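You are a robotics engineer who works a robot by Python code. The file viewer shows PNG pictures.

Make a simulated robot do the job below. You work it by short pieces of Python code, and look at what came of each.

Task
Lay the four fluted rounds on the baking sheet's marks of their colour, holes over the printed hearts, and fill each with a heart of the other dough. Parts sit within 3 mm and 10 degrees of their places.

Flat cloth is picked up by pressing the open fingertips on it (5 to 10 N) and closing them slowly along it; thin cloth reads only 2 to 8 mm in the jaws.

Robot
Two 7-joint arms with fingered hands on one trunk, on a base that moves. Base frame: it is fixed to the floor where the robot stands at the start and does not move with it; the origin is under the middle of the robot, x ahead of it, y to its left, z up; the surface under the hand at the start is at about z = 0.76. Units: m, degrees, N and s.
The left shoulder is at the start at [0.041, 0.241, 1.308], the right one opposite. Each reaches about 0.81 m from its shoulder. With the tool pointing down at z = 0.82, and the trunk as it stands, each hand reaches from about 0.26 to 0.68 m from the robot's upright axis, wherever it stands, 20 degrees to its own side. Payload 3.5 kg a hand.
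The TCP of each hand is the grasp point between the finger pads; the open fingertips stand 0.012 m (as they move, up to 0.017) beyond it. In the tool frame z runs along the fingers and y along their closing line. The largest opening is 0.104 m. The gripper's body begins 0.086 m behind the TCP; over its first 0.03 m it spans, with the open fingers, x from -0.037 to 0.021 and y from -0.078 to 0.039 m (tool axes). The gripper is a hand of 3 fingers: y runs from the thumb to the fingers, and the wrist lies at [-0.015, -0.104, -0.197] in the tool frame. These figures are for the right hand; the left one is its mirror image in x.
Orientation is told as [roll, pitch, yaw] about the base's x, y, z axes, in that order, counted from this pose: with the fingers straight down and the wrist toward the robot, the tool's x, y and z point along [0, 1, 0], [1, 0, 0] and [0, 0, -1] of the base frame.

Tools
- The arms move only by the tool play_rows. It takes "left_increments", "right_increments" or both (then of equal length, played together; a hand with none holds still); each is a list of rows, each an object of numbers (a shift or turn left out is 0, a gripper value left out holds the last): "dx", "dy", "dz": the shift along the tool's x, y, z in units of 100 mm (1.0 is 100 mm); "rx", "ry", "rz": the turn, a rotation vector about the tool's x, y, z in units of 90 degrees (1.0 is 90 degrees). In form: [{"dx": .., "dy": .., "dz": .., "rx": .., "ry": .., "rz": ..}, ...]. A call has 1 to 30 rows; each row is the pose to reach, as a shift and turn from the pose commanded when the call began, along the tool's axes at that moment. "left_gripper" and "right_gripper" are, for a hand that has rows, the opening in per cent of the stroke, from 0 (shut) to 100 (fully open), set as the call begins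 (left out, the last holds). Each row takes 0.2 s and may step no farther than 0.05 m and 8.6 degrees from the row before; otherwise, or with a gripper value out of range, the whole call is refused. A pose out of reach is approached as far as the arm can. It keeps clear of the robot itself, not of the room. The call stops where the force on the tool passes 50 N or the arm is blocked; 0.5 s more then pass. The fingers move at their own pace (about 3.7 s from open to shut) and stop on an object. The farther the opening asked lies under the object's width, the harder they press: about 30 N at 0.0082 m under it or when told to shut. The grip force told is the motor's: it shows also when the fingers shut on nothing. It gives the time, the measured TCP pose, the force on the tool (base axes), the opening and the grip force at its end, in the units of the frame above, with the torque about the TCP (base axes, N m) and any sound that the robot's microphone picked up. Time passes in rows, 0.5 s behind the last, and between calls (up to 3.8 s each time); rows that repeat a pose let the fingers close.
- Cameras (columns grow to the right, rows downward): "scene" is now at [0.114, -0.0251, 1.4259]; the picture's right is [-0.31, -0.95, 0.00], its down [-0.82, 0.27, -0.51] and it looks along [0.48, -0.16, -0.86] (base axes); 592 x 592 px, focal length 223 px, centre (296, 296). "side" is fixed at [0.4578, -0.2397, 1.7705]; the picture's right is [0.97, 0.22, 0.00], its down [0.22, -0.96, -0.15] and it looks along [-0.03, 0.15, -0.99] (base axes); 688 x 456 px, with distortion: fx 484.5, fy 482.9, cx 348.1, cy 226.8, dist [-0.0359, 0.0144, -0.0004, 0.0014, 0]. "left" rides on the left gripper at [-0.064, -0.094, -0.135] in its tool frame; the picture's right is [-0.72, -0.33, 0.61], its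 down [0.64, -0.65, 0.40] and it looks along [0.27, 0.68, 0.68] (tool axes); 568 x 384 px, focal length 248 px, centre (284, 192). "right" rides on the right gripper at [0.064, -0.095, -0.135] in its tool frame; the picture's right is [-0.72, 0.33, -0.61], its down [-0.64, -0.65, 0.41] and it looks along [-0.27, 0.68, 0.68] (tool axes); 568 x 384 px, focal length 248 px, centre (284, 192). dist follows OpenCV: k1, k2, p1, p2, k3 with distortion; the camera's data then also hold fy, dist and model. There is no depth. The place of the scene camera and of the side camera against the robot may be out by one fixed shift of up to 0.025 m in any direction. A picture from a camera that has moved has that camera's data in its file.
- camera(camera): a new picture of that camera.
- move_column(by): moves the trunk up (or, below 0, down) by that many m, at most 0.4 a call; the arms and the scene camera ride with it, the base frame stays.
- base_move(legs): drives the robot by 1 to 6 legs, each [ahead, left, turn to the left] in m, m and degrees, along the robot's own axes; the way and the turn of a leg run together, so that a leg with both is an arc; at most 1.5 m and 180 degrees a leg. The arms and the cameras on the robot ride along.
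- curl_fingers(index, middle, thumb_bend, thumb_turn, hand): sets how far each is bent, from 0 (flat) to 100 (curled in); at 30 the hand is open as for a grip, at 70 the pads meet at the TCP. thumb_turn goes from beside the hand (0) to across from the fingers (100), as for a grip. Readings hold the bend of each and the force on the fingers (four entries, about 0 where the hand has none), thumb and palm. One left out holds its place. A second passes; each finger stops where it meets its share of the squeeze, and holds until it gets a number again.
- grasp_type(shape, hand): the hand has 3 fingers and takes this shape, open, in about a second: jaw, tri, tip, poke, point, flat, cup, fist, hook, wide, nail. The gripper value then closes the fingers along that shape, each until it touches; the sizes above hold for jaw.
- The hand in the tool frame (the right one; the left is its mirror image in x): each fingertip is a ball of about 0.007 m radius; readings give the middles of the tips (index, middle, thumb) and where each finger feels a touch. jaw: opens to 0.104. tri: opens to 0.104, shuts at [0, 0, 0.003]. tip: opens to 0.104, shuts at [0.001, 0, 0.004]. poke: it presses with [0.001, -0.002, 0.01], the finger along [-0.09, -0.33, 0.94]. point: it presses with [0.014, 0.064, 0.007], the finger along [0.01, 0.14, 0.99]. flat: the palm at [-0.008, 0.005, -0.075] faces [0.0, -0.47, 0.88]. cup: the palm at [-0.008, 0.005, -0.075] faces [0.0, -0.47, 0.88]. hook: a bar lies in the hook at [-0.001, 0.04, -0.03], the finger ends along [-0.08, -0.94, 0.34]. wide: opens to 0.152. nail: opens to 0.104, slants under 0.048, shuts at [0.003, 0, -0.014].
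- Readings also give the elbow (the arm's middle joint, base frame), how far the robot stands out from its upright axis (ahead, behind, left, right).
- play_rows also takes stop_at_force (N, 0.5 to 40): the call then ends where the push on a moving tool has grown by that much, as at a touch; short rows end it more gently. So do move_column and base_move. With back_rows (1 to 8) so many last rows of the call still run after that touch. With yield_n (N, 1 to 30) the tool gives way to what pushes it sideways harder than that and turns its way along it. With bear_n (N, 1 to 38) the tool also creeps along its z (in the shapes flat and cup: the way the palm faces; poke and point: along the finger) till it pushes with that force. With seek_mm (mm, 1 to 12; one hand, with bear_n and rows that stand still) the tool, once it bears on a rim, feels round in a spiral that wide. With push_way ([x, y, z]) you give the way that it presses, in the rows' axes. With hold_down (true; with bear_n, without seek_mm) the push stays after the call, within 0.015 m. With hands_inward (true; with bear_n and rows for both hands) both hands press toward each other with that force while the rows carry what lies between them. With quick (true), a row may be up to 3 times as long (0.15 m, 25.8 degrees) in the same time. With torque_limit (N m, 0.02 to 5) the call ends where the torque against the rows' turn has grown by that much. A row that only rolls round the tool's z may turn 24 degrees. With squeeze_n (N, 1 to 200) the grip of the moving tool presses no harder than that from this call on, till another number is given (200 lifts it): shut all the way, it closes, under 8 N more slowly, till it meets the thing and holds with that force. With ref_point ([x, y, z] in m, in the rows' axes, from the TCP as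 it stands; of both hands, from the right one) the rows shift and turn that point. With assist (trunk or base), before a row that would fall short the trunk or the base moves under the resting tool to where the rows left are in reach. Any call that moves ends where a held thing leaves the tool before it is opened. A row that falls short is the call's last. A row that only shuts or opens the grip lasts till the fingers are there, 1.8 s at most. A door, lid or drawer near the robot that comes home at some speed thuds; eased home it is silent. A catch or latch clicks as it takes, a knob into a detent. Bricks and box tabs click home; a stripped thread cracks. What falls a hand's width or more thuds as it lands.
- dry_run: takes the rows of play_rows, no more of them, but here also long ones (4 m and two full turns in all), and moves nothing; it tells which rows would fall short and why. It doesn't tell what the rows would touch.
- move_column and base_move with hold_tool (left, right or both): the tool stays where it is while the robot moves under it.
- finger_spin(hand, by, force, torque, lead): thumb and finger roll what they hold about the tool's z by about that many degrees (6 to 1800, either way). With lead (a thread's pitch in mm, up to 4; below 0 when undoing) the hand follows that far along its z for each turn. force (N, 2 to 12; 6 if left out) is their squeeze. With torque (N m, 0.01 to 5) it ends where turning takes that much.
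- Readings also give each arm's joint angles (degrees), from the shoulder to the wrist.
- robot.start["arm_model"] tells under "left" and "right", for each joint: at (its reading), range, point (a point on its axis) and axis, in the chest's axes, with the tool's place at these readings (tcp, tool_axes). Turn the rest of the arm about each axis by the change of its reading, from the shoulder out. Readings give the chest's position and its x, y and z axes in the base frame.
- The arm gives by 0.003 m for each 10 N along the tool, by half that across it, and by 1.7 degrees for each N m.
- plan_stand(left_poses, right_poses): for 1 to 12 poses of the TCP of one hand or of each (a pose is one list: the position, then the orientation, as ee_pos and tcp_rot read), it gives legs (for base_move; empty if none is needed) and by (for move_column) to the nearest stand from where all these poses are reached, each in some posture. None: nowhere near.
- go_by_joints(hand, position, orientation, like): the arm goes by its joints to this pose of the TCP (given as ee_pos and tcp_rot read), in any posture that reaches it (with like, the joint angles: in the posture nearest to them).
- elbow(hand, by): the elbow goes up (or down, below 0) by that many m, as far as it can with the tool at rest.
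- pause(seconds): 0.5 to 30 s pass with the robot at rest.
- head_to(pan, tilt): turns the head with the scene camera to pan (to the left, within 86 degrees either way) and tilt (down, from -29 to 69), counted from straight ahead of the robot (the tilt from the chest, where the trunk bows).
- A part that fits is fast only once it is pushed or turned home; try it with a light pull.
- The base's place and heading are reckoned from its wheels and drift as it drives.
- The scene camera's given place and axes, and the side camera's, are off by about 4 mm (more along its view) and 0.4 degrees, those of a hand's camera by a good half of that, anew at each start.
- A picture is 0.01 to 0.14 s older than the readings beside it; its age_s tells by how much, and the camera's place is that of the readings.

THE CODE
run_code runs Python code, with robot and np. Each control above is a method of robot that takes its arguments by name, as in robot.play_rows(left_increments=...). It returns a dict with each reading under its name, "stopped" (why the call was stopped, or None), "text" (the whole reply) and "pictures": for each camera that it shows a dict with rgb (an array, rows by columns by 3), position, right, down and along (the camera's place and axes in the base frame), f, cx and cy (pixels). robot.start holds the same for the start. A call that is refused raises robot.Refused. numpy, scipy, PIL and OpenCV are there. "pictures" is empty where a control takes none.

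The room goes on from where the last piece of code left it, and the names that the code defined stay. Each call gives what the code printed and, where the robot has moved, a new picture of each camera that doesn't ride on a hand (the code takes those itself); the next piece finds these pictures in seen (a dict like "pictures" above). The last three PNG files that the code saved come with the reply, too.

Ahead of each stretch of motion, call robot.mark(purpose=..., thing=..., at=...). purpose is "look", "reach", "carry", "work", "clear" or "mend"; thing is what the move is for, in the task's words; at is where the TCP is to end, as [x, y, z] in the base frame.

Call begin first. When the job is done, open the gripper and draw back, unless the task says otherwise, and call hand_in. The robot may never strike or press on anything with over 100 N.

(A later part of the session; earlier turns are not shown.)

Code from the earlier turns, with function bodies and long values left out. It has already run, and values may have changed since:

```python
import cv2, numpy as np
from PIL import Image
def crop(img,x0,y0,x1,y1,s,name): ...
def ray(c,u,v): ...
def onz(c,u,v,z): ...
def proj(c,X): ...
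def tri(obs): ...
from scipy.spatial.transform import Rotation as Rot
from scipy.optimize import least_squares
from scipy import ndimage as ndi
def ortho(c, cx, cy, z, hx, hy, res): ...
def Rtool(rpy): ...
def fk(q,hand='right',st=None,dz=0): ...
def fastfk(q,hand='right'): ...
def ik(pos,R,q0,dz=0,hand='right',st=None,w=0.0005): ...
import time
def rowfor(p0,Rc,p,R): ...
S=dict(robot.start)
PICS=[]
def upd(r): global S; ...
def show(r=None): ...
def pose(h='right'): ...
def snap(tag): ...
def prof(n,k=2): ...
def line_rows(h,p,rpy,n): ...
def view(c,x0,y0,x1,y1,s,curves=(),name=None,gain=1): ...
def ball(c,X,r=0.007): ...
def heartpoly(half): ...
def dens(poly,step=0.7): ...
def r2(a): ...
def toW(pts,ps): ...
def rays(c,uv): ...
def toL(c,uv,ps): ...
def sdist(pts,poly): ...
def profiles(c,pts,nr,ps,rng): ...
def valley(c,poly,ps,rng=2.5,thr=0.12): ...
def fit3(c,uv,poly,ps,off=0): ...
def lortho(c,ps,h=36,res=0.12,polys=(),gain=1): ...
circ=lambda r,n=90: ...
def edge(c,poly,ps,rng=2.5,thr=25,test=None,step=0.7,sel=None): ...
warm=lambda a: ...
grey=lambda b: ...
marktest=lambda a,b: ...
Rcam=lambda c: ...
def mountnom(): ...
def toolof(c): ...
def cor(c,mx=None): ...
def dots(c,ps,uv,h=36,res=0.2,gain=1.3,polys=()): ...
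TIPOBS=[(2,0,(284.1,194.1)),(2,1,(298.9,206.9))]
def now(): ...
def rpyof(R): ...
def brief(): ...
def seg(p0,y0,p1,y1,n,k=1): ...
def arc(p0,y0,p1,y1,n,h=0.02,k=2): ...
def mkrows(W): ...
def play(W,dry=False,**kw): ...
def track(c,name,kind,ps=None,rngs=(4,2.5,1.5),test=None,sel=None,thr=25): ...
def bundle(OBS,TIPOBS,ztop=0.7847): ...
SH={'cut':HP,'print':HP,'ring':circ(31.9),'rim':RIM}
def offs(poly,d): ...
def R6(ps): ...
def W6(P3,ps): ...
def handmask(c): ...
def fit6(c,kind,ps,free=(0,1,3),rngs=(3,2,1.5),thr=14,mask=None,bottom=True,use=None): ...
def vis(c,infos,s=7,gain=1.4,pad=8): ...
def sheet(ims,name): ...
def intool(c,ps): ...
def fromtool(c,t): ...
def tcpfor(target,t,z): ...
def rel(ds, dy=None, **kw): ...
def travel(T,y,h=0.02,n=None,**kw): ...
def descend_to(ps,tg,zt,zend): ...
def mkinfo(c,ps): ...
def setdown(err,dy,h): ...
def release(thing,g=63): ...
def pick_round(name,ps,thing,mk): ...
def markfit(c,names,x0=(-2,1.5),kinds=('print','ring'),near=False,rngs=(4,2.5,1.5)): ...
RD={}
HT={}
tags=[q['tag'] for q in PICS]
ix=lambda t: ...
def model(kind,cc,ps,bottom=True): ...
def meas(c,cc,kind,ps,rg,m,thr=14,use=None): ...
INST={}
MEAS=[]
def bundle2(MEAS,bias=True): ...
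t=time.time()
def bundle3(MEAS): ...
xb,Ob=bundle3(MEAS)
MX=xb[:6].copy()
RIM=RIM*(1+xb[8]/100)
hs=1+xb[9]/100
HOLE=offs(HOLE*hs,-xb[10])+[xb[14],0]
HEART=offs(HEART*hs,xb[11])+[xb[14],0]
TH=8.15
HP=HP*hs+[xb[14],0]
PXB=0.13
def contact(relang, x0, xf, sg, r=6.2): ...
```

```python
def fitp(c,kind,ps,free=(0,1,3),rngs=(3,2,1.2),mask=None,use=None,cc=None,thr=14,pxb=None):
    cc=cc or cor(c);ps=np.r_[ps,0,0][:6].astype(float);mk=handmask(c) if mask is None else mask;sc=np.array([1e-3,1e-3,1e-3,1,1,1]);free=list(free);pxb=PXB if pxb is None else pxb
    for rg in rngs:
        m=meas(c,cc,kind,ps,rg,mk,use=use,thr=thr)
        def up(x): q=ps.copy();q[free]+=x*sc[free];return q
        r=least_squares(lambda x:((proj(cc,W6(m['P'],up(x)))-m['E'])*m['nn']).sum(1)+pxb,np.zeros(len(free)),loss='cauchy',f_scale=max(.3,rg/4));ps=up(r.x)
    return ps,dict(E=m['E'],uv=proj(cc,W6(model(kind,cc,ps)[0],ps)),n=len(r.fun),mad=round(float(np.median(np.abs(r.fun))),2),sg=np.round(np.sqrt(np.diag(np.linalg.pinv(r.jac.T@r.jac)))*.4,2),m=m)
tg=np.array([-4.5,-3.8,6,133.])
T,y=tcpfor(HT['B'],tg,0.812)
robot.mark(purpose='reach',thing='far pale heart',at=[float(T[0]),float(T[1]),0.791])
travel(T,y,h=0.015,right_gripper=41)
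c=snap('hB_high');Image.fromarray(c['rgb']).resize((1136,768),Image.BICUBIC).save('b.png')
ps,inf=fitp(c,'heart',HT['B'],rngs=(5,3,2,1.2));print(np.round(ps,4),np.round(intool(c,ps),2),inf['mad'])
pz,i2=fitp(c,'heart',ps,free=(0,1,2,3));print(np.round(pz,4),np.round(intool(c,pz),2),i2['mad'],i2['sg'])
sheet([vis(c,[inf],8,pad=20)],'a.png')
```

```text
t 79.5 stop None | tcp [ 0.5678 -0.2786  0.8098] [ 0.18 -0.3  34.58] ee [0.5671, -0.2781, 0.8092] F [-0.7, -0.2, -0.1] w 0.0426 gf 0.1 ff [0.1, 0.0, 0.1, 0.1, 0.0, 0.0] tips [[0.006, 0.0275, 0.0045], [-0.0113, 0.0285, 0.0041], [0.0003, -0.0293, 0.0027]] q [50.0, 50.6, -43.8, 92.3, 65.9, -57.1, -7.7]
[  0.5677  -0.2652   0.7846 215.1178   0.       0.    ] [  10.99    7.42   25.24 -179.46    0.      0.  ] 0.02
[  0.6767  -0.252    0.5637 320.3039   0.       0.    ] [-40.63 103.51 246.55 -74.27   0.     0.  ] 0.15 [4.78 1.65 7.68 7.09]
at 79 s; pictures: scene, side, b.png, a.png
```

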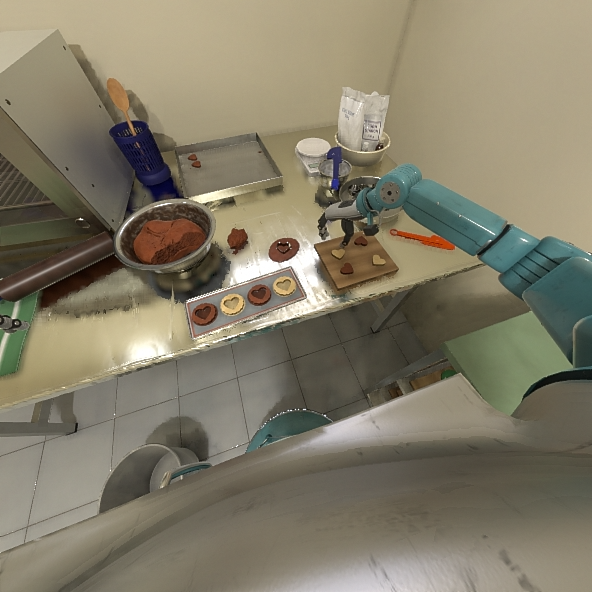

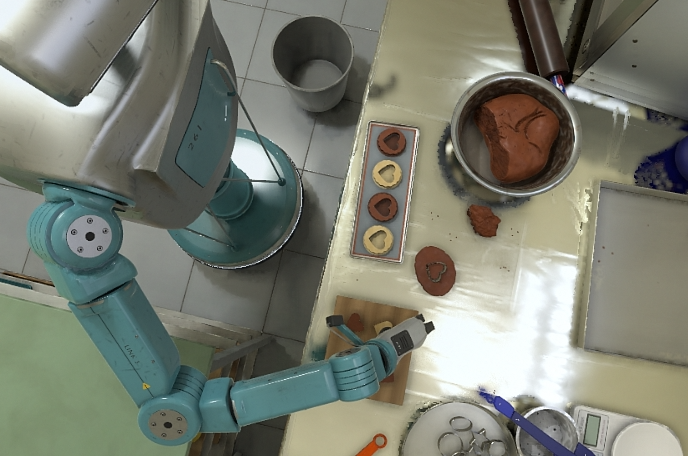

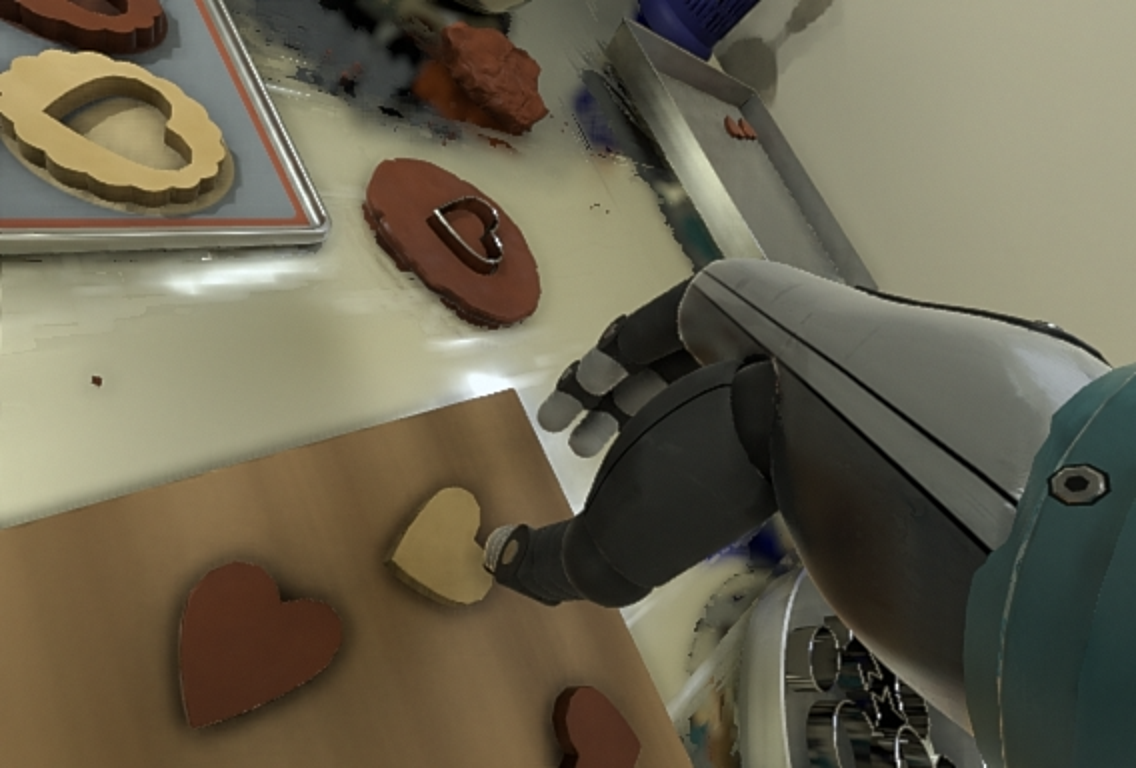

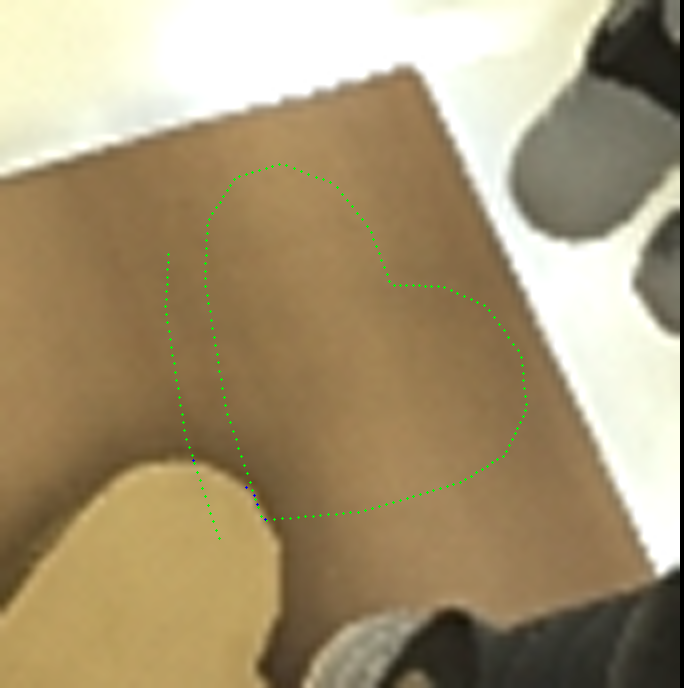

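```python
print({k:v for k,v in c.items() if k not in('rgb','spl')})
c2=snap('hB_high2');print({k:v for k,v in c2.items() if k not in('rgb','spl')})
cc=cor(c2)
cur=[(proj(cc,toW(dens(HEART,1.5)[0],HT[n])),(0,255,0)) for n in 'ABD']+[(proj(cc,toW(dens(HOLE,1.5)[0],RD['M1'])),(0,255,0))]
view(c2,0,0,568,384,2,cur,'b.png');print(S['text'])
crop(seen['side']['rgb'],305,280,455,420,6,'a.png')
```

```text
{'position': array([ 0.4533, -0.2803,  0.9445]), 'right': array([ 0.6758, -0.4104,  0.6122]), 'down': array([-0.1719, -0.8955, -0.4105]), 'along': array([ 0.7167,  0.1722, -0.6758]), 'f': 247.6, 'cx': 284.0, 'cy': 192.0, 'age_s': 0.077, 'tag': 'hB_high', 'ee': array([ 0.5671, -0.2781,  0.8092]), 'rot': array([ 0.3, -0.2, 34.6]), 'tips': array([[ 0.006 ,  0.0275,  0.0045],
       [-0.0113,  0.0285,  0.0041],
       [ 0.0003, -0.0293,  0.0027]])}
{'position': array([ 0.4533, -0.2803,  0.9445]), 'right': array([ 0.6758, -0.4104,  0.6122]), 'down': array([-0.1719, -0.8955, -0.4105]), 'along': array([ 0.7167,  0.1722, -0.6758]), 'f': 247.6, 'cx': 284.0, 'cy': 192.0, 'age_s': 0.077, 'tag': 'hB_high2', 'ee': array([ 0.5671, -0.2781,  0.8092]), 'rot': array([ 0.3, -0.2, 34.6]), 'tips': array([[ 0.006 ,  0.0275,  0.0045],
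       [-0.0113,  0.0285,  0.0041],
       [ 0.0003, -0.0293,  0.0027]])}
time_s: 79.5
left_ee_pos: [0.3757, 0.341, 0.9526]
left_tcp_rot: [0.0, 5.0, 0.1]
left_ft_force: [0.6, 0.3, -0.5]
left_ft_torque: [-0.02, -0.02, -0.01]
left_gripper_width: 0.1037
left_grasp_force: 0.1
left_shape: jaw
left_bend: [30.0, 30.0, 30.0, 97.0]
left_finger forces: [0.1, 0.1, 0.1, 0.1, 0.1, 0.1]
left_fingertips: [[-0.0065, 0.0575, 0.0021], [0.011, 0.0592, 0.0041], [0.0004, -0.059, 0.0028]]
left_joint angles: [38.2, 103.1, -30.5, 144.0, 68.4, -59.5, 56.7]
left_elbow: [0.0792, 0.5368, 1.206]
right_ee_pos: [0.5671, -0.2781, 0.8092]
right_tcp_rot: [0.3, -0.2, 34.6]
right_ft_force: [-0.7, -0.2, -0.1]
right_ft_torque: [0.01, 0.0, -0.01]
right_gripper_width: 0.0426
right_grasp_force: 0.1
right_shape: jaw
right_bend: [54.0, 54.0, 53.0, 100.0]
right_finger forces: [0.1, 0.0, 0.1, 0.1, 0.0, 0.0]
right_fingertips: [[0.006, 0.0275, 0.0045], [-0.0113, 0.0285, 0.0041], [0.0003, -0.0293, 0.0027]]
right_joint angles: [50.0, 50.6, -43.8, 92.3, 65.9, -57.1, -7.7]
right_elbow: [0.2312, -0.461, 1.0002]
right joints allow a turn about the tool's z of: [180.0, -90.0]
trunk travel left (down, up): [-0.244, 0.511]
robot x, y, heading: [-0.0029, -0.003, 0.0]
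stands out: [0.631, 0.24, 0.61, 0.537]
chest position: [0.0631, 0.0004, 1.1499]
chest axes: [[0.9842, 0.0, -0.1771], [0.0, 1.0, 0.0], [0.1771, 0.0, 0.9842]]
head pan, tilt: [-18.2, 59.6]
at 79 s; pictures: b.png, a.png
```

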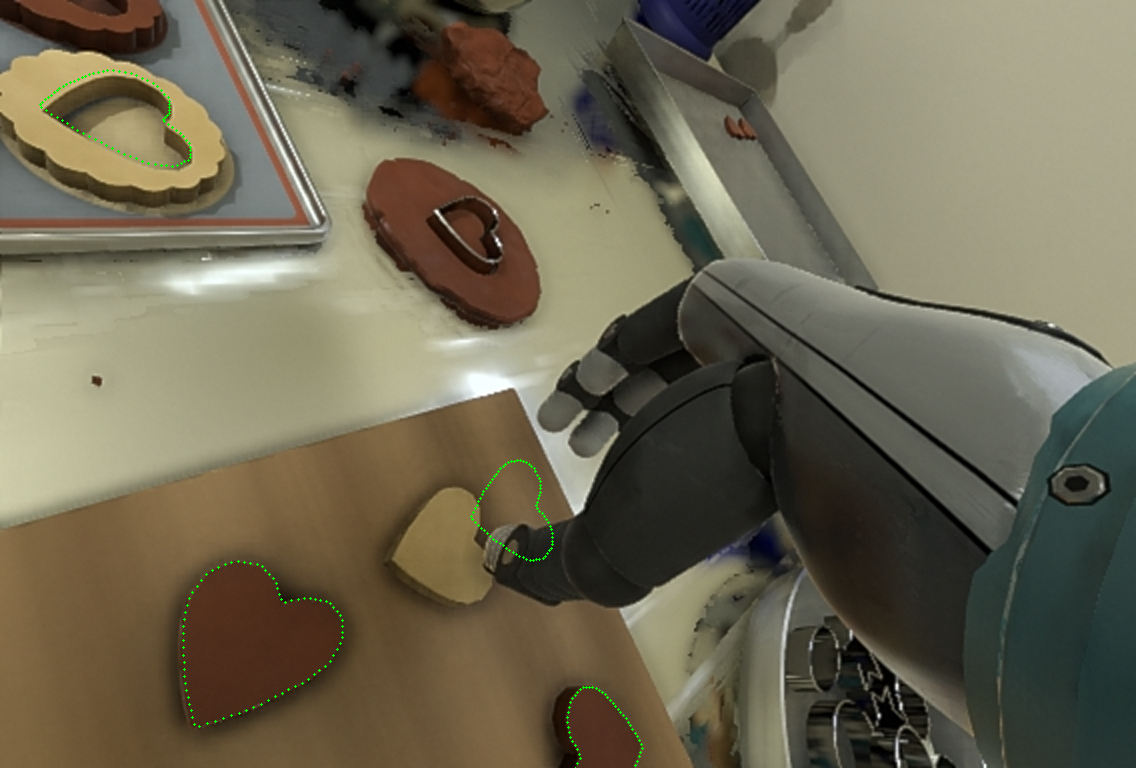

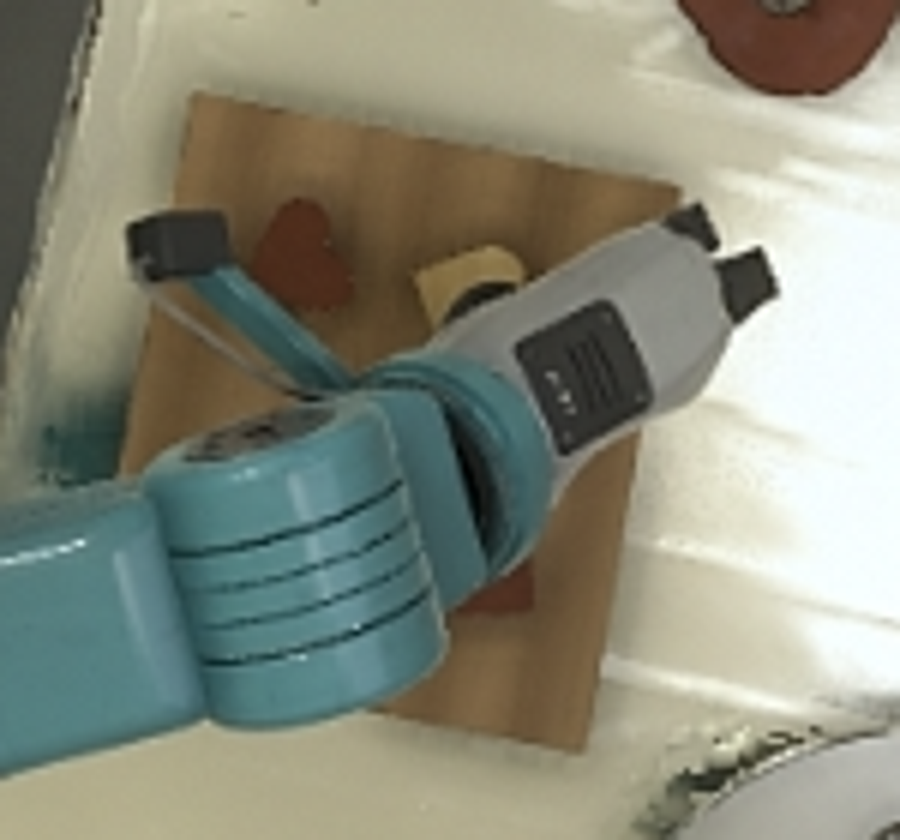

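```python
c=c2;p0=onz(cor(c),221,274,0.7846)
ps,inf=fitp(c,'heart',np.r_[p0,170],rngs=(6,5,3,2,1.2));print(np.round(ps,4),np.round(intool(c,ps),2),inf['mad'])
pz,i2=fitp(c,'heart',ps,free=(0,1,2,3));print(np.round(pz,4),np.round(intool(c,pz),2),i2['mad'],i2['sg'])
p6,i3=fitp(c,'heart',ps,free=range(6));print(np.round(p6,4),i3['mad'],i3['sg'])
pa,ia=fitp(c,'heart',HT['A'],free=(0,1,2,3));print(np.round(pa,4),ia['mad'],ia['sg'])
sheet([vis(c,[inf],8,pad=20)],'a.png')
```

```text
[  0.5358  -0.2856   0.7846 169.169    0.       0.    ] [ 12.34 -30.35  25.08 134.59   0.     0.  ] 0.08
[  0.5359  -0.2856   0.7845 169.1455   0.       0.    ] [ 12.32 -30.32  25.17 134.57   0.     0.  ] 0.1 [0.15 0.04 0.33 0.27]
[  0.5359  -0.2856   0.7845 169.0649   0.5129   0.0556] 0.09 [0.2  0.04 0.43 0.27 0.5  0.59]
[  0.4779  -0.2869   0.7847 215.7325   0.       0.    ] 0.26 [0.06 0.05 0.42 0.3 ]
at 79 s; pictures: a.png
```

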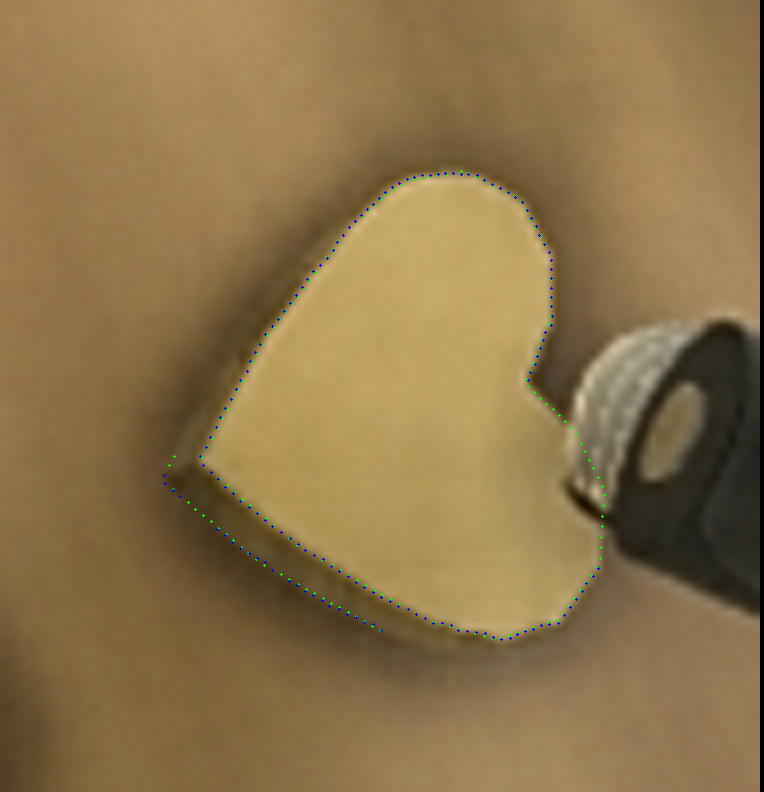

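```python
HT['B']=ps[:4].copy()
T,y=tcpfor(HT['B'],tg,0.804)
robot.mark(purpose='reach',thing='far pale heart',at=[float(T[0]),float(T[1]),0.791])
travel(T,y,h=0.002,n=3)
def descend_heart(ps,tg,back=2.3,zt=0.793,zend=0.784):
    T,y=tcpfor(ps,tg,zt);p,R=now();y0=rpyof(R)[2];y=y0+(y-y0+180)%360-180
    n=max(3,int(np.ceil((p[2]-zt)/0.005)))
    W=[(np.r_[T[:2],p[2]+(zt-p[2])*(i+1)/n],y) for i in range(n)]
    W+=[(np.r_[T[:2],z],y) for z in np.arange(zt-0.0012,zend-1e-5,-0.0012)]
    W.append((W[-1][0]+[0,0,back/1e3],y))
    return play(W,stop_at_force=2.0,back_rows=1)
c=snap('hB_low');ps,inf=fitp(c,'heart',HT['B'],rngs=(5,3,2,1.2));t0=intool(c,ps);print(np.round(ps,4),np.round(t0,2),inf['mad'],inf['n']);im1=vis(c,[inf],7,pad=25)
sheet([im1],'a.png')
assert inf['mad']<0.3 and inf['n']>70 and np.abs(t0[:2]-tg[:2]).max()<4
descend_heart(ps,tg)
c=snap('hB_down');ps,inf=fitp(c,'heart',ps);print(np.round(ps,4),np.round(intool(c,ps),2),inf['mad'],inf['n'])
pz,i2=fitp(c,'heart',ps,free=(0,1,2,3));print(np.round(pz,4),np.round(intool(c,pz),2),i2['mad'],i2['sg'])
sheet([im1,vis(c,[inf],7,pad=25)],'a.png')
```

```text
t 80.4 stop None | tcp [ 0.5359 -0.2795  0.8059] [-0.24  0.06 35.89] ee [0.5361, -0.2779, 0.804] F [1.0, 0.0, 0.6] w 0.043 gf 0.0 ff [0.1, 0.0, 0.0, 0.0, 0.0, 0.0] tips [[0.006, 0.0275, 0.0045], [-0.0113, 0.0285, 0.0041], [0.0003, -0.0293, 0.0027]] q [45.4, 55.1, -43.2, 99.8, 65.0, -55.5, -5.1]
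[  0.5353  -0.2861   0.7846 168.9167   0.       0.    ] [ -4.88  -4.32  21.3  133.03   0.     0.  ] 0.11 99
t 83.3 stop None | tcp [ 0.5347 -0.2796  0.7909] [-0.2   0.16 35.87] ee [0.5362, -0.2787, 0.7903] F [0.5, -0.1, -1.7] w 0.0435 gf 0.0 ff [0.1, 0.0, 0.0, 0.0, 0.0, 0.1] tips [[0.005, 0.0296, 0.0035], [-0.0113, 0.0285, 0.0041], [0.0003, -0.0293, 0.0027]] q [44.3, 54.3, -43.6, 98.1, 64.6, -53.8, -6.3]
[  0.5345  -0.2852   0.7846 168.9061   0.       0.    ] [ -4.42  -3.44   6.28 133.03   0.     0.  ] 0.13 101
[  0.5345  -0.2852   0.7847 168.9565   0.       0.    ] [ -4.4   -3.48   6.21 133.08   0.     0.  ] 0.13 [0.43 0.08 0.54 0.33]
at 83 s; pictures: scene, side, a.png
```

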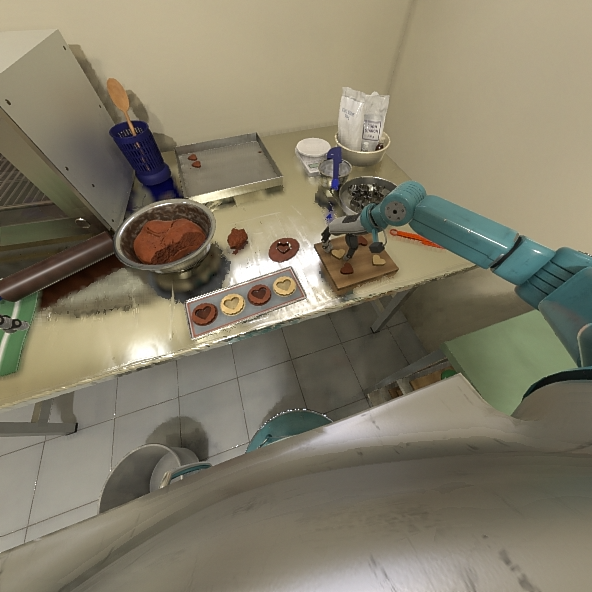

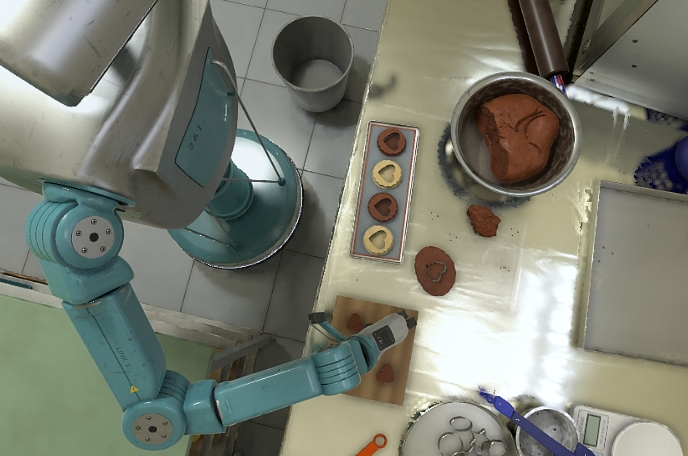

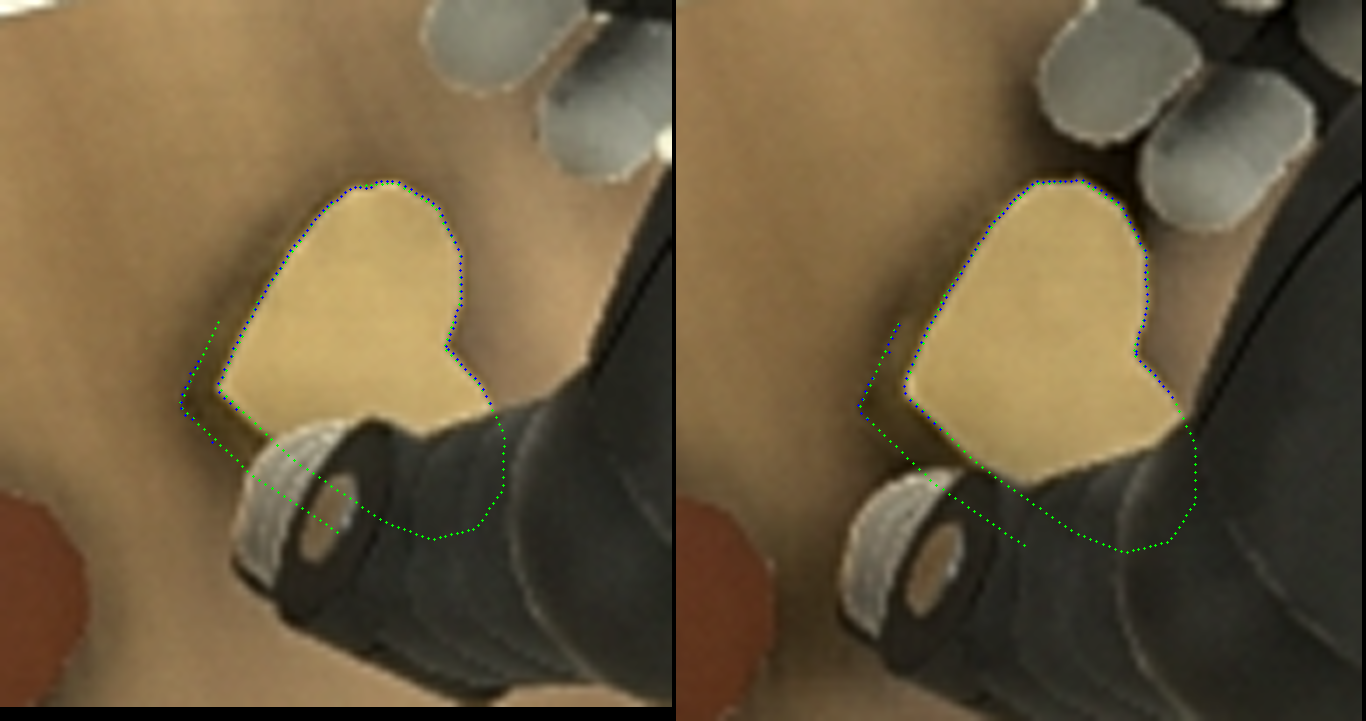

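```python
print(S['text'].split('\n')[-1])
upd(robot.play_rows(right_increments=[{}]*3,right_gripper=0,squeeze_n=4));brief();print(S.get('right_touch'))
c=snap('hB_grip');ps,inf=fitp(c,'heart',ps,rngs=(4,3,2,1.2));print(np.round(ps,4),np.round(intool(c,ps),2),inf['mad'],inf['n'])
p6,i3=fitp(c,'heart',ps,free=range(6));print(np.round(intool(c,p6),2),i3['mad'],i3['sg'])
sheet([vis(c,[inf],10,pad=25)],'a.png')
```

```text
head pan, tilt: [-18.2, 59.6]
t 84.9 stop None | tcp [ 0.5349 -0.2797  0.7911] [-0.21  0.16 35.85] ee [0.5363, -0.2788, 0.7904] F [-0.5, 0.0, -0.5] w 0.0292 gf 3.0 ff [1.8, 1.2, 0.1, 0.0, 2.7, 0.0] tips [[0.0064, 0.0192, 0.0033], [-0.011, 0.0207, 0.0039], [0.0004, -0.0235, 0.0029]] q [44.3, 54.4, -43.6, 98.1, 64.6, -53.9, -6.3]
[[0.003, 0.0155, 0.0043], [-0.0077, 0.0157, 0.0052], [-0.0013, -0.0164, 0.0055]]
[  0.5347  -0.2857   0.7846 165.7584   0.       0.    ] [ -4.73  -3.62   6.49 129.91   0.     0.  ] 0.12 58
[ -5.08  -1.41   7.16 125.22   2.94  -5.8 ] 0.11 [1.47 0.11 1.94 0.6  1.53 1.34]
at 85 s; pictures: scene, side, a.png
```

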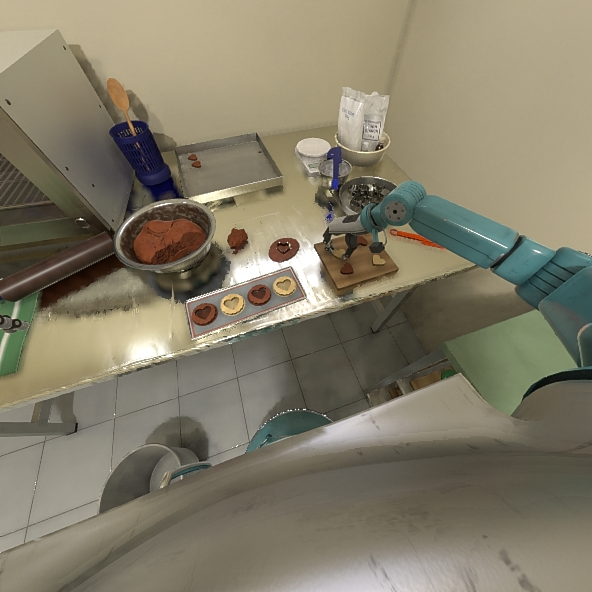

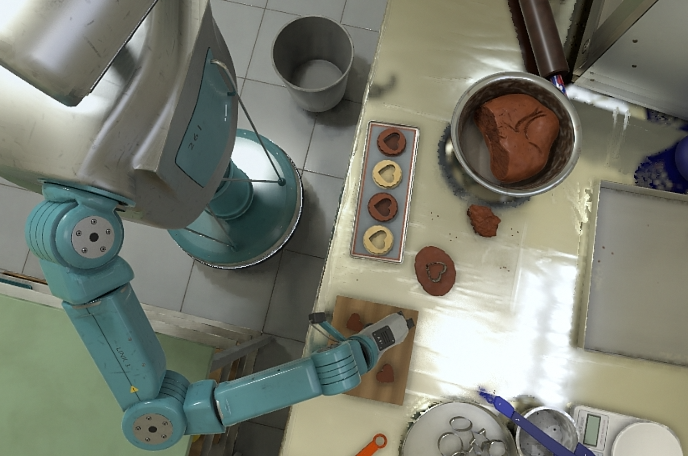

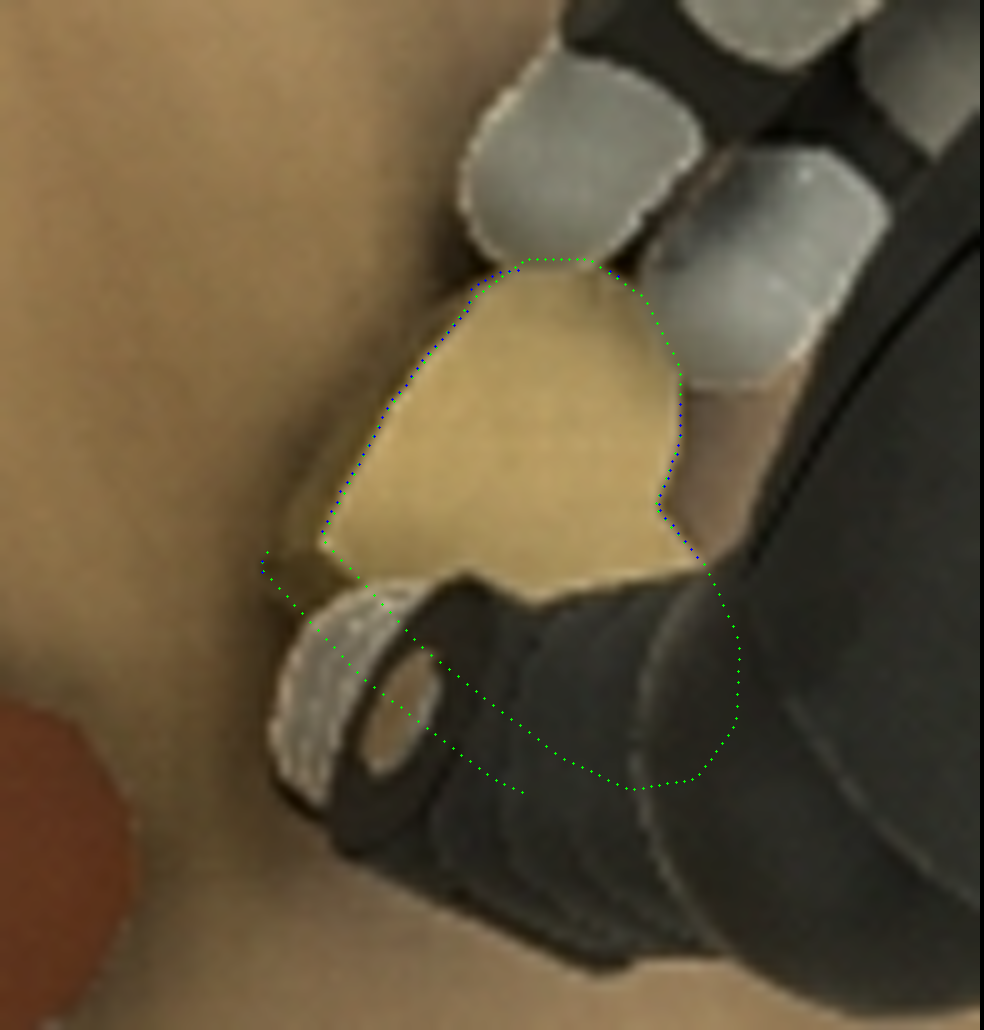

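```python
def gripmask(c):
    a=ndi.gaussian_filter(c['rgb'].astype(float),(0.6,0.6,0));m=((a[...,0]<1.38*a[...,2])|(a[...,0]<a[...,1]*1.06)).astype(np.uint8)
    hm=cv2.dilate(handmask(c),np.ones((15,15),np.uint8));m=m*hm
    return cv2.dilate(m,cv2.getStructuringElement(cv2.MORPH_ELLIPSE,(5,5)))
GM=gripmask(c)
ps,inf=fitp(c,'heart',ps,mask=GM);tin=intool(c,ps);print(np.round(tin,2),inf['mad'],inf['n'],inf['sg']);im0=vis(c,[inf],8,pad=15);cg=c
T,y=tcpfor(RD['M2'],tin,0.786);robot.mark(purpose='carry',thing='pale heart',at=[float(v) for v in T])
upd(robot.play_rows(right_increments=[dict(dz=-z/100) for z in (1,5,12,20)]));brief();print(S.get('right_touch'))
c=snap('hB_lift');GM=gripmask(c);ps,inf=fitp(c,'heart',fromtool(c,tin),mask=GM);print(np.round(intool(c,ps),2),inf['mad'],inf['n'])
p6,i3=fitp(c,'heart',ps,free=range(6),mask=GM);print(np.round(intool(c,p6),2),i3['mad'],i3['sg'])
sheet([im0,vis(c,[inf],8,pad=15)],'a.png')
```

```text
[ -4.72  -3.76   6.49 130.35   0.     0.  ] 0.17 72 [0.11 0.1  0.42]
t 86.1 stop None | tcp [ 0.5358 -0.2793  0.8119] [-0.07  0.11 35.82] ee [0.5358, -0.2799, 0.8102] F [-1.1, 0.3, 1.2] w 0.0292 gf 3.9 ff [2.1, 1.6, 0.0, 0.0, 2.8, 0.0] tips [[0.0057, 0.0192, 0.004], [-0.011, 0.0207, 0.0039], [0.0004, -0.0235, 0.0029]] q [45.8, 55.4, -42.8, 100.3, 65.5, -56.4, -5.0]
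[[0.0025, 0.0151, 0.0052], [-0.0077, 0.0161, 0.0051], [-0.0013, -0.0181, 0.0061]]
[ -5.08  -4.66   6.49 130.34   0.     0.  ] 0.42 56
[ -3.96  -6.11   3.81 131.37  -3.84  -3.87] 0.2 [1.48 0.18 1.92 0.66 1.62 1.11]
at 86 s; pictures: scene, side, a.png
```

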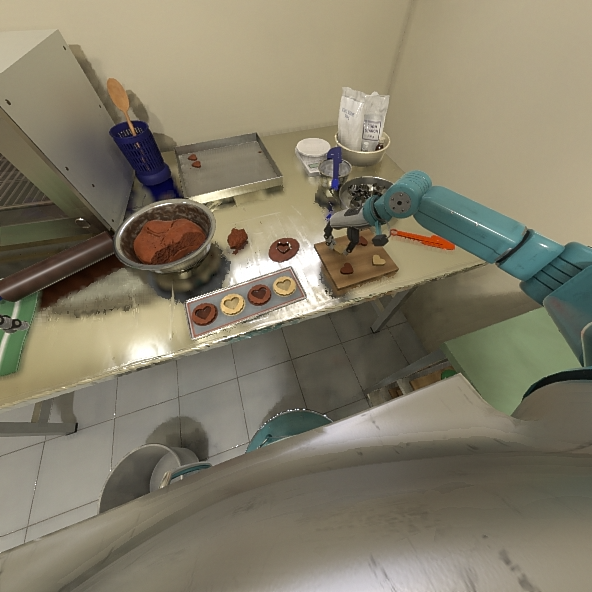

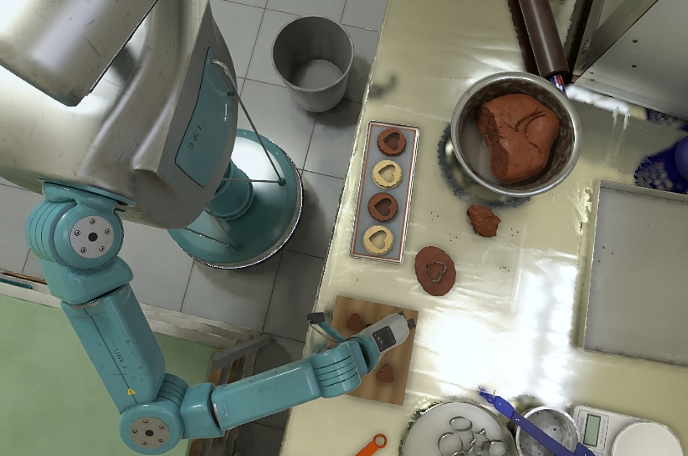

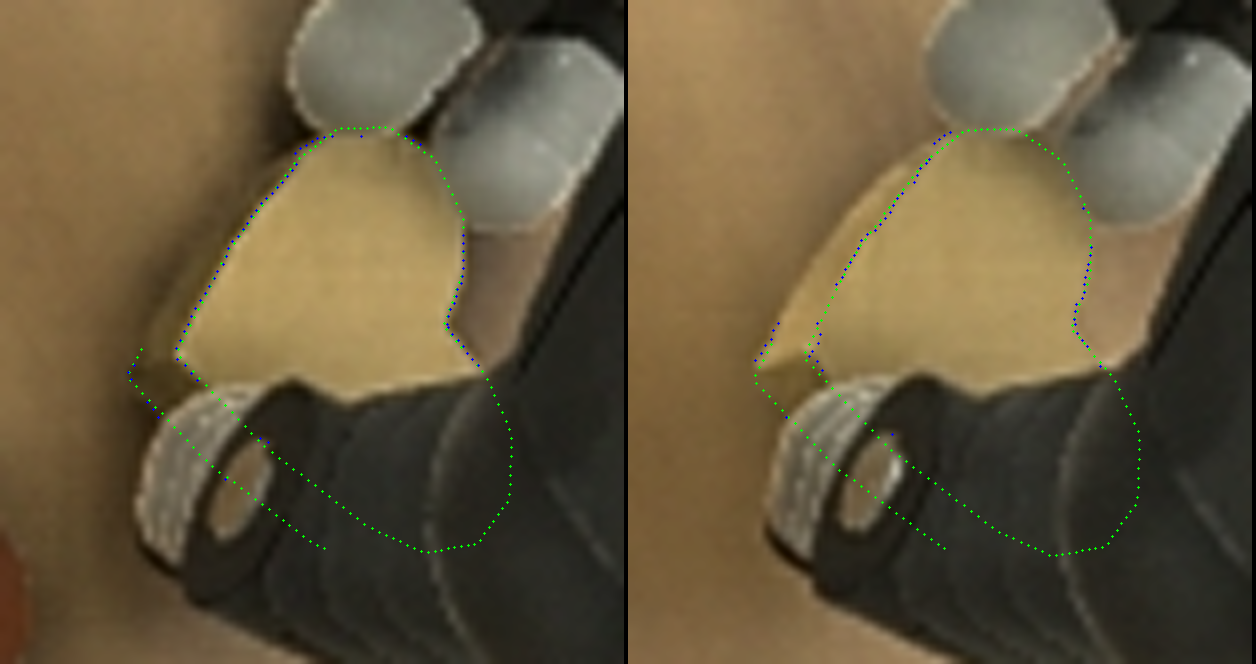

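```python
def model(kind,cc,ps,bottom=True):
    cl=(cc['position']-ps[:3])@R6(ps)*1000;P3=[];T3=[];K=[]
    for poly,sg in {'round':[(RIM,1),(HOLE,-1)],'heart':[(HEART,1)],'rim':[(RIM,1)]}[kind]:
        p,n=dens(poly,0.6 if kind=='heart' else 0.8);n=n*sg;t=np.c_[-n[:,1],n[:,0],0*n[:,0]]
        P3.append(np.c_[p,0*p[:,0]]);T3.append(t);K+=[0 if sg>0 else 2]*len(p)
        if bottom:
            v=((cl[:2]-p)*n).sum(1)/np.linalg.norm(cl[:2]-p,axis=1)>(0.25 if kind=='heart' else 0.55)
            q=p+(cl[:2]-p)*TH/(cl[2]+TH);v&=sdist(q,poly)*sg>(1.5 if kind=='heart' else 2)
            P3.append(np.c_[p,0*p[:,0]-TH][v]);T3.append(t[v]);K+=[1 if sg>0 else 3]*v.sum()
    return np.vstack(P3),np.vstack(T3),np.array(K)
def heartmask(c,ps,d=2):
    cc=cor(c);m=np.zeros(c['rgb'].shape[:2],np.uint8)
    for z in np.linspace(0,-TH,6): cv2.fillPoly(m,[np.int32(np.round(proj(cc,W6(np.c_[HEART,np.full(len(HEART),z)],ps))))],1)
    return cv2.dilate(m,cv2.getStructuringElement(cv2.MORPH_ELLIPSE,(2*d+1,2*d+1)))
FILLED=set()
def scenefit(c,mask,names=None,x0=(0,0,0),rngs=(4,2.5,1.5,1.0)):
    cc=cor(c);x=np.r_[x0,0,0,0].astype(float)
    names=names or [n for n in RD if (lambda u:-10<u[0]<578 and -10<u[1]<394)(proj(cc,RD[n][:3]))]
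    piv=toolof(c)[0]*[1,1,0]+[0,0,0.7731]
    def ps(n,x):
        Rr=Rot.from_rotvec(np.radians(x[3:6])).as_matrix();e=Rot.from_matrix(Rr@R6(RD[n])).as_euler('ZYX',degrees=True)
        return np.r_[piv+Rr@(RD[n][:3]-piv)+x[:3]/1e3,e[0]%360,e[2],e[1]]
    for rg in rngs:
        M={n:meas(c,cc,'rim' if n in FILLED else 'round',ps(n,x),rg,mask,use=[0,2]) for n in names}
        def f(x):
            r=np.concatenate([((proj(cc,W6(m['P'],ps(n,x)))-m['E'])*m['nn']).sum(1)+PXB for n,m in M.items() if len(m['E'])])/max(.3,rg/4)
            return np.r_[0.7*np.sign(r)*np.sqrt(np.log1p(r*r)),x[3:5]/0.12,x[5]/0.3]
        s=least_squares(f,x);x=s.x
    print('scene',np.round(x,2),'+-',np.round(np.sqrt(np.diag(np.linalg.pinv(s.jac.T@s.jac))),2),{n:len(m['E']) for n,m in M.items()})
    return {n:ps(n,x) for n in RD}
def gauge(c,n,tin,GM,show=True):
    ph,ih=fitp(c,'heart',fromtool(c,tin),mask=GM,rngs=(1.8,1.2,1.0))
    mk=handmask(c)|heartmask(c,ph,3)
    L=scenefit(c,mk);pr,ir=fitp(c,'round',L[n],mask=mk,use=[0,2],rngs=(2,1.2,1.0))
    err=np.r_[(ph[:3]-pr[:3])*1e3-[0,0,TH],(ph[3]-pr[3]+180)%360-180]
    print('heart in tool',np.round(intool(c,ph)[:4],2),ih['n'],ih['mad'],ih['sg'],'| round in tool',np.round(intool(c,pr)[:4],2),ir['n'],ir['mad'],ir['sg'],'moved',np.round((pr-L[n])[[0,1,3]]*[1e3,1e3,1],2))
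    print('heart minus hole: x y gap yaw',np.round(err,2))
    return err,ph,pr,vis(c,[ih,ir],9,pad=10,gain=1.2)
GMb=gripmask(cg)|gripmask(c)
tin=np.array([-4.65,-3.85,6.3,130.3,0,0])
T,y=tcpfor(RD['M2'],tin,0.794)
travel(T,y,h=0.022)
c=snap('iM2_a');err,ph,pr,im=gauge(c,'M2',tin,GMb);sheet([im],'a.png');Image.fromarray(c['rgb']).resize((1136,768),Image.BICUBIC).save('b.png')
```

```text
t 88.3 stop None | tcp [ 0.4794 -0.0337  0.793 ] [ 0.28  0.17 54.88] ee [0.4793, -0.032, 0.7926] F [0.2, 0.2, -0.6] w 0.0279 gf 3.8 ff [2.0, 1.4, 0.0, 0.0, 2.8, 0.0] tips [[0.0057, 0.0192, 0.004], [-0.011, 0.0207, 0.0039], [0.0004, -0.0235, 0.0029]] q [50.8, 26.8, -57.5, 105.0, 45.8, -66.7, 5.6]
scene [-0.29 -0.75 -0.81 -0.01 -0.03 -0.1 ] +- [0.05 0.03 0.07 0.03 0.06 0.02] {'M1': 255, 'M2': 130, 'M3': 409, 'M4': 389}
heart in tool [ -4.67  -4.34   6.3  129.93] 123 0.13 [0.09 0.11 0.33] | round in tool [ -5.69  -2.12  20.7  130.27] 134 0.14 [0.05 0.06 0.25] moved [0.02 0.11 0.14]
heart minus hole: x y gap yaw [-2.03 -1.23  6.26 -0.33]
at 88 s; pictures: scene, side, a.png, b.png
```

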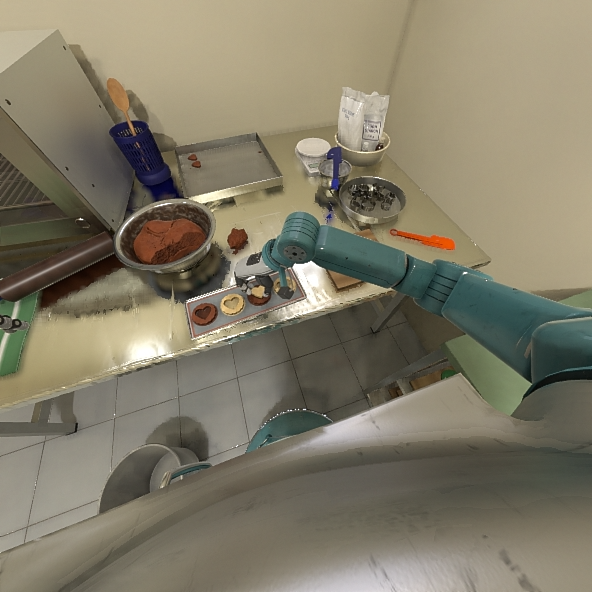

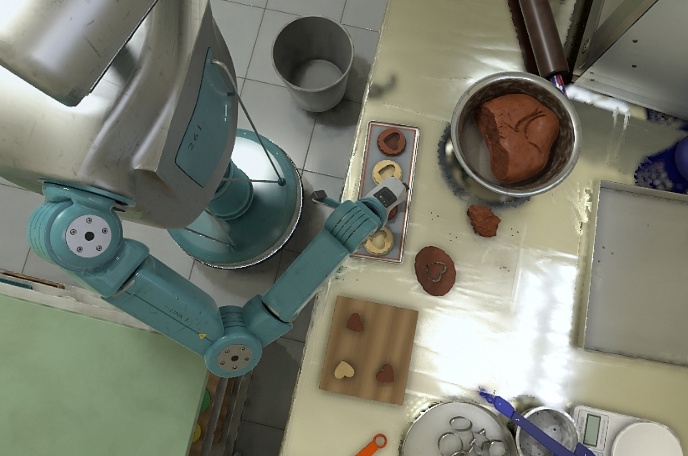

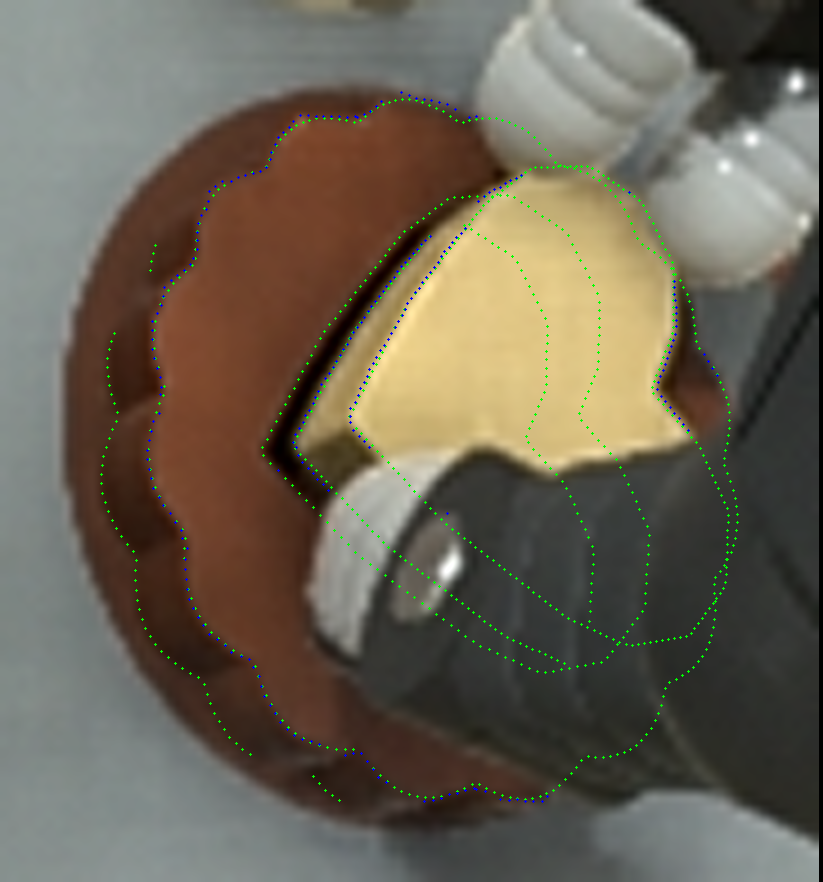

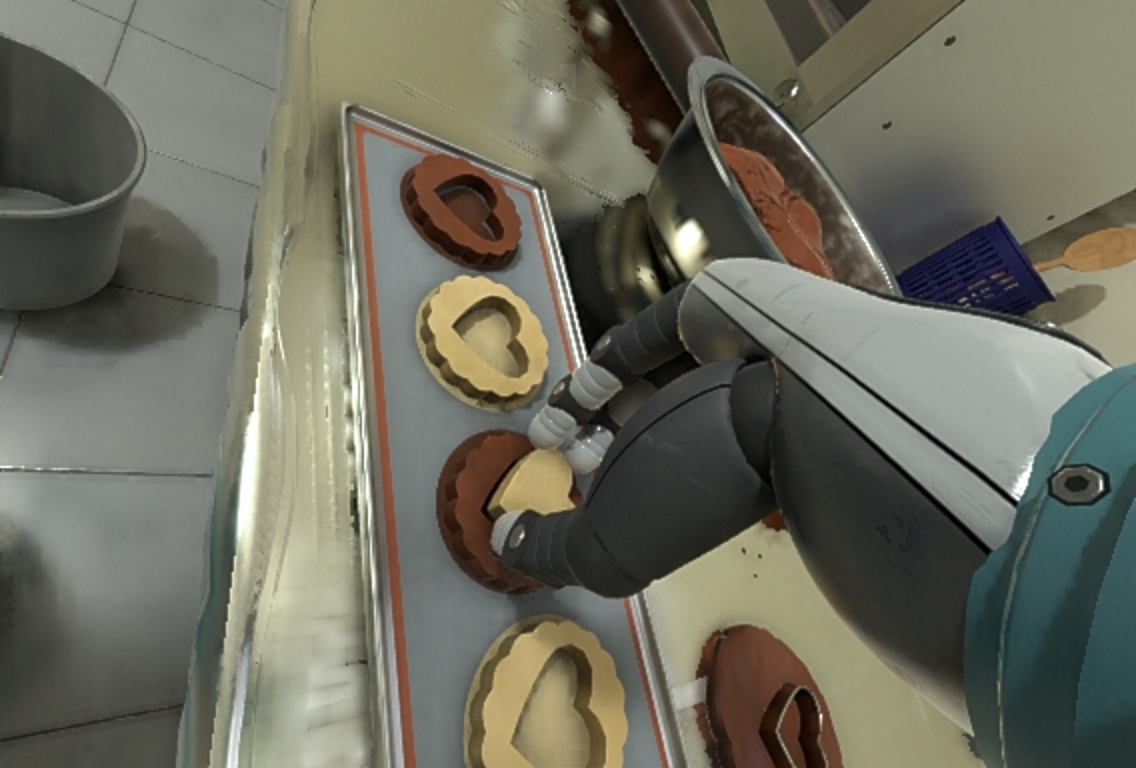

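```python
p6,i3=fitp(c,'heart',ph,free=range(6),mask=GMb,rngs=(1.2,1));print(np.round(intool(c,p6),2),i3['mad'],i3['sg'])
p6,i3=fitp(c,'heart',ph,free=(0,1,3,4,5),mask=GMb,rngs=(1.2,1));print(np.round(intool(c,p6),2),i3['mad'],i3['sg'])
rel([(-err[0],-err[1],-2.5),(-err[0],-err[1],-(err[2]-1.6)),(-err[0],-err[1],-(err[2]-1.6))],[-err[3]]*3)
c=snap('iM2_b');err,ph,pr,im=gauge(c,'M2',tin,GMb);sheet([im,view(c,230,205,305,290,10,gain=1.3)],'a.png')
p6,i3=fitp(c,'heart',ph,free=range(6),mask=GMb,rngs=(1.2,1));print(np.round(intool(c,p6),2),i3['mad'],i3['sg'])
```

```text
[ -4.01  -5.43   4.6  130.04   0.64  -0.14] 0.12 [0.53 0.24 0.79 0.33 0.88 0.62]
[ -4.66  -4.34   6.3  130.21  -0.39   0.77] 0.12 [0.07 0.08 0.34 0.78 0.41]
t 89.0 stop None | tcp [ 0.4817 -0.0319  0.7908] [ 0.26  0.03 55.41] ee [0.4817, -0.0314, 0.7865] F [0.0, -0.6, 0.8] w 0.0275 gf 4.2 ff [2.0, 1.8, 0.0, 0.0, 3.0, 0.1] tips [[0.0057, 0.0192, 0.004], [-0.011, 0.0207, 0.0039], [-0.0005, -0.0238, 0.0031]] q [50.8, 26.5, -57.7, 103.6, 46.2, -65.8, 4.3]
scene [-0.34 -0.26  1.2   0.01 -0.09 -0.08] +- [0.05 0.02 0.06 0.03 0.06 0.02] {'M1': 249, 'M2': 136, 'M3': 410, 'M4': 385}
heart in tool [ -5.3   -4.07   6.3  131.82] 122 0.13 [0.07 0.09 0.31] | round in tool [ -4.48  -4.63  16.45 129.57] 137 0.14 [0.05 0.06 0.24] moved [-0.    0.03 -0.05]
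heart minus hole: x y gap yaw [ 1.03 -0.02  2.    2.24]
[ -4.92  -4.72   5.29 131.96  -0.36  -0.01] 0.11 [0.55 0.25 0.83 0.36 0.99 0.67]
at 89 s; pictures: scene, side, a.png
```

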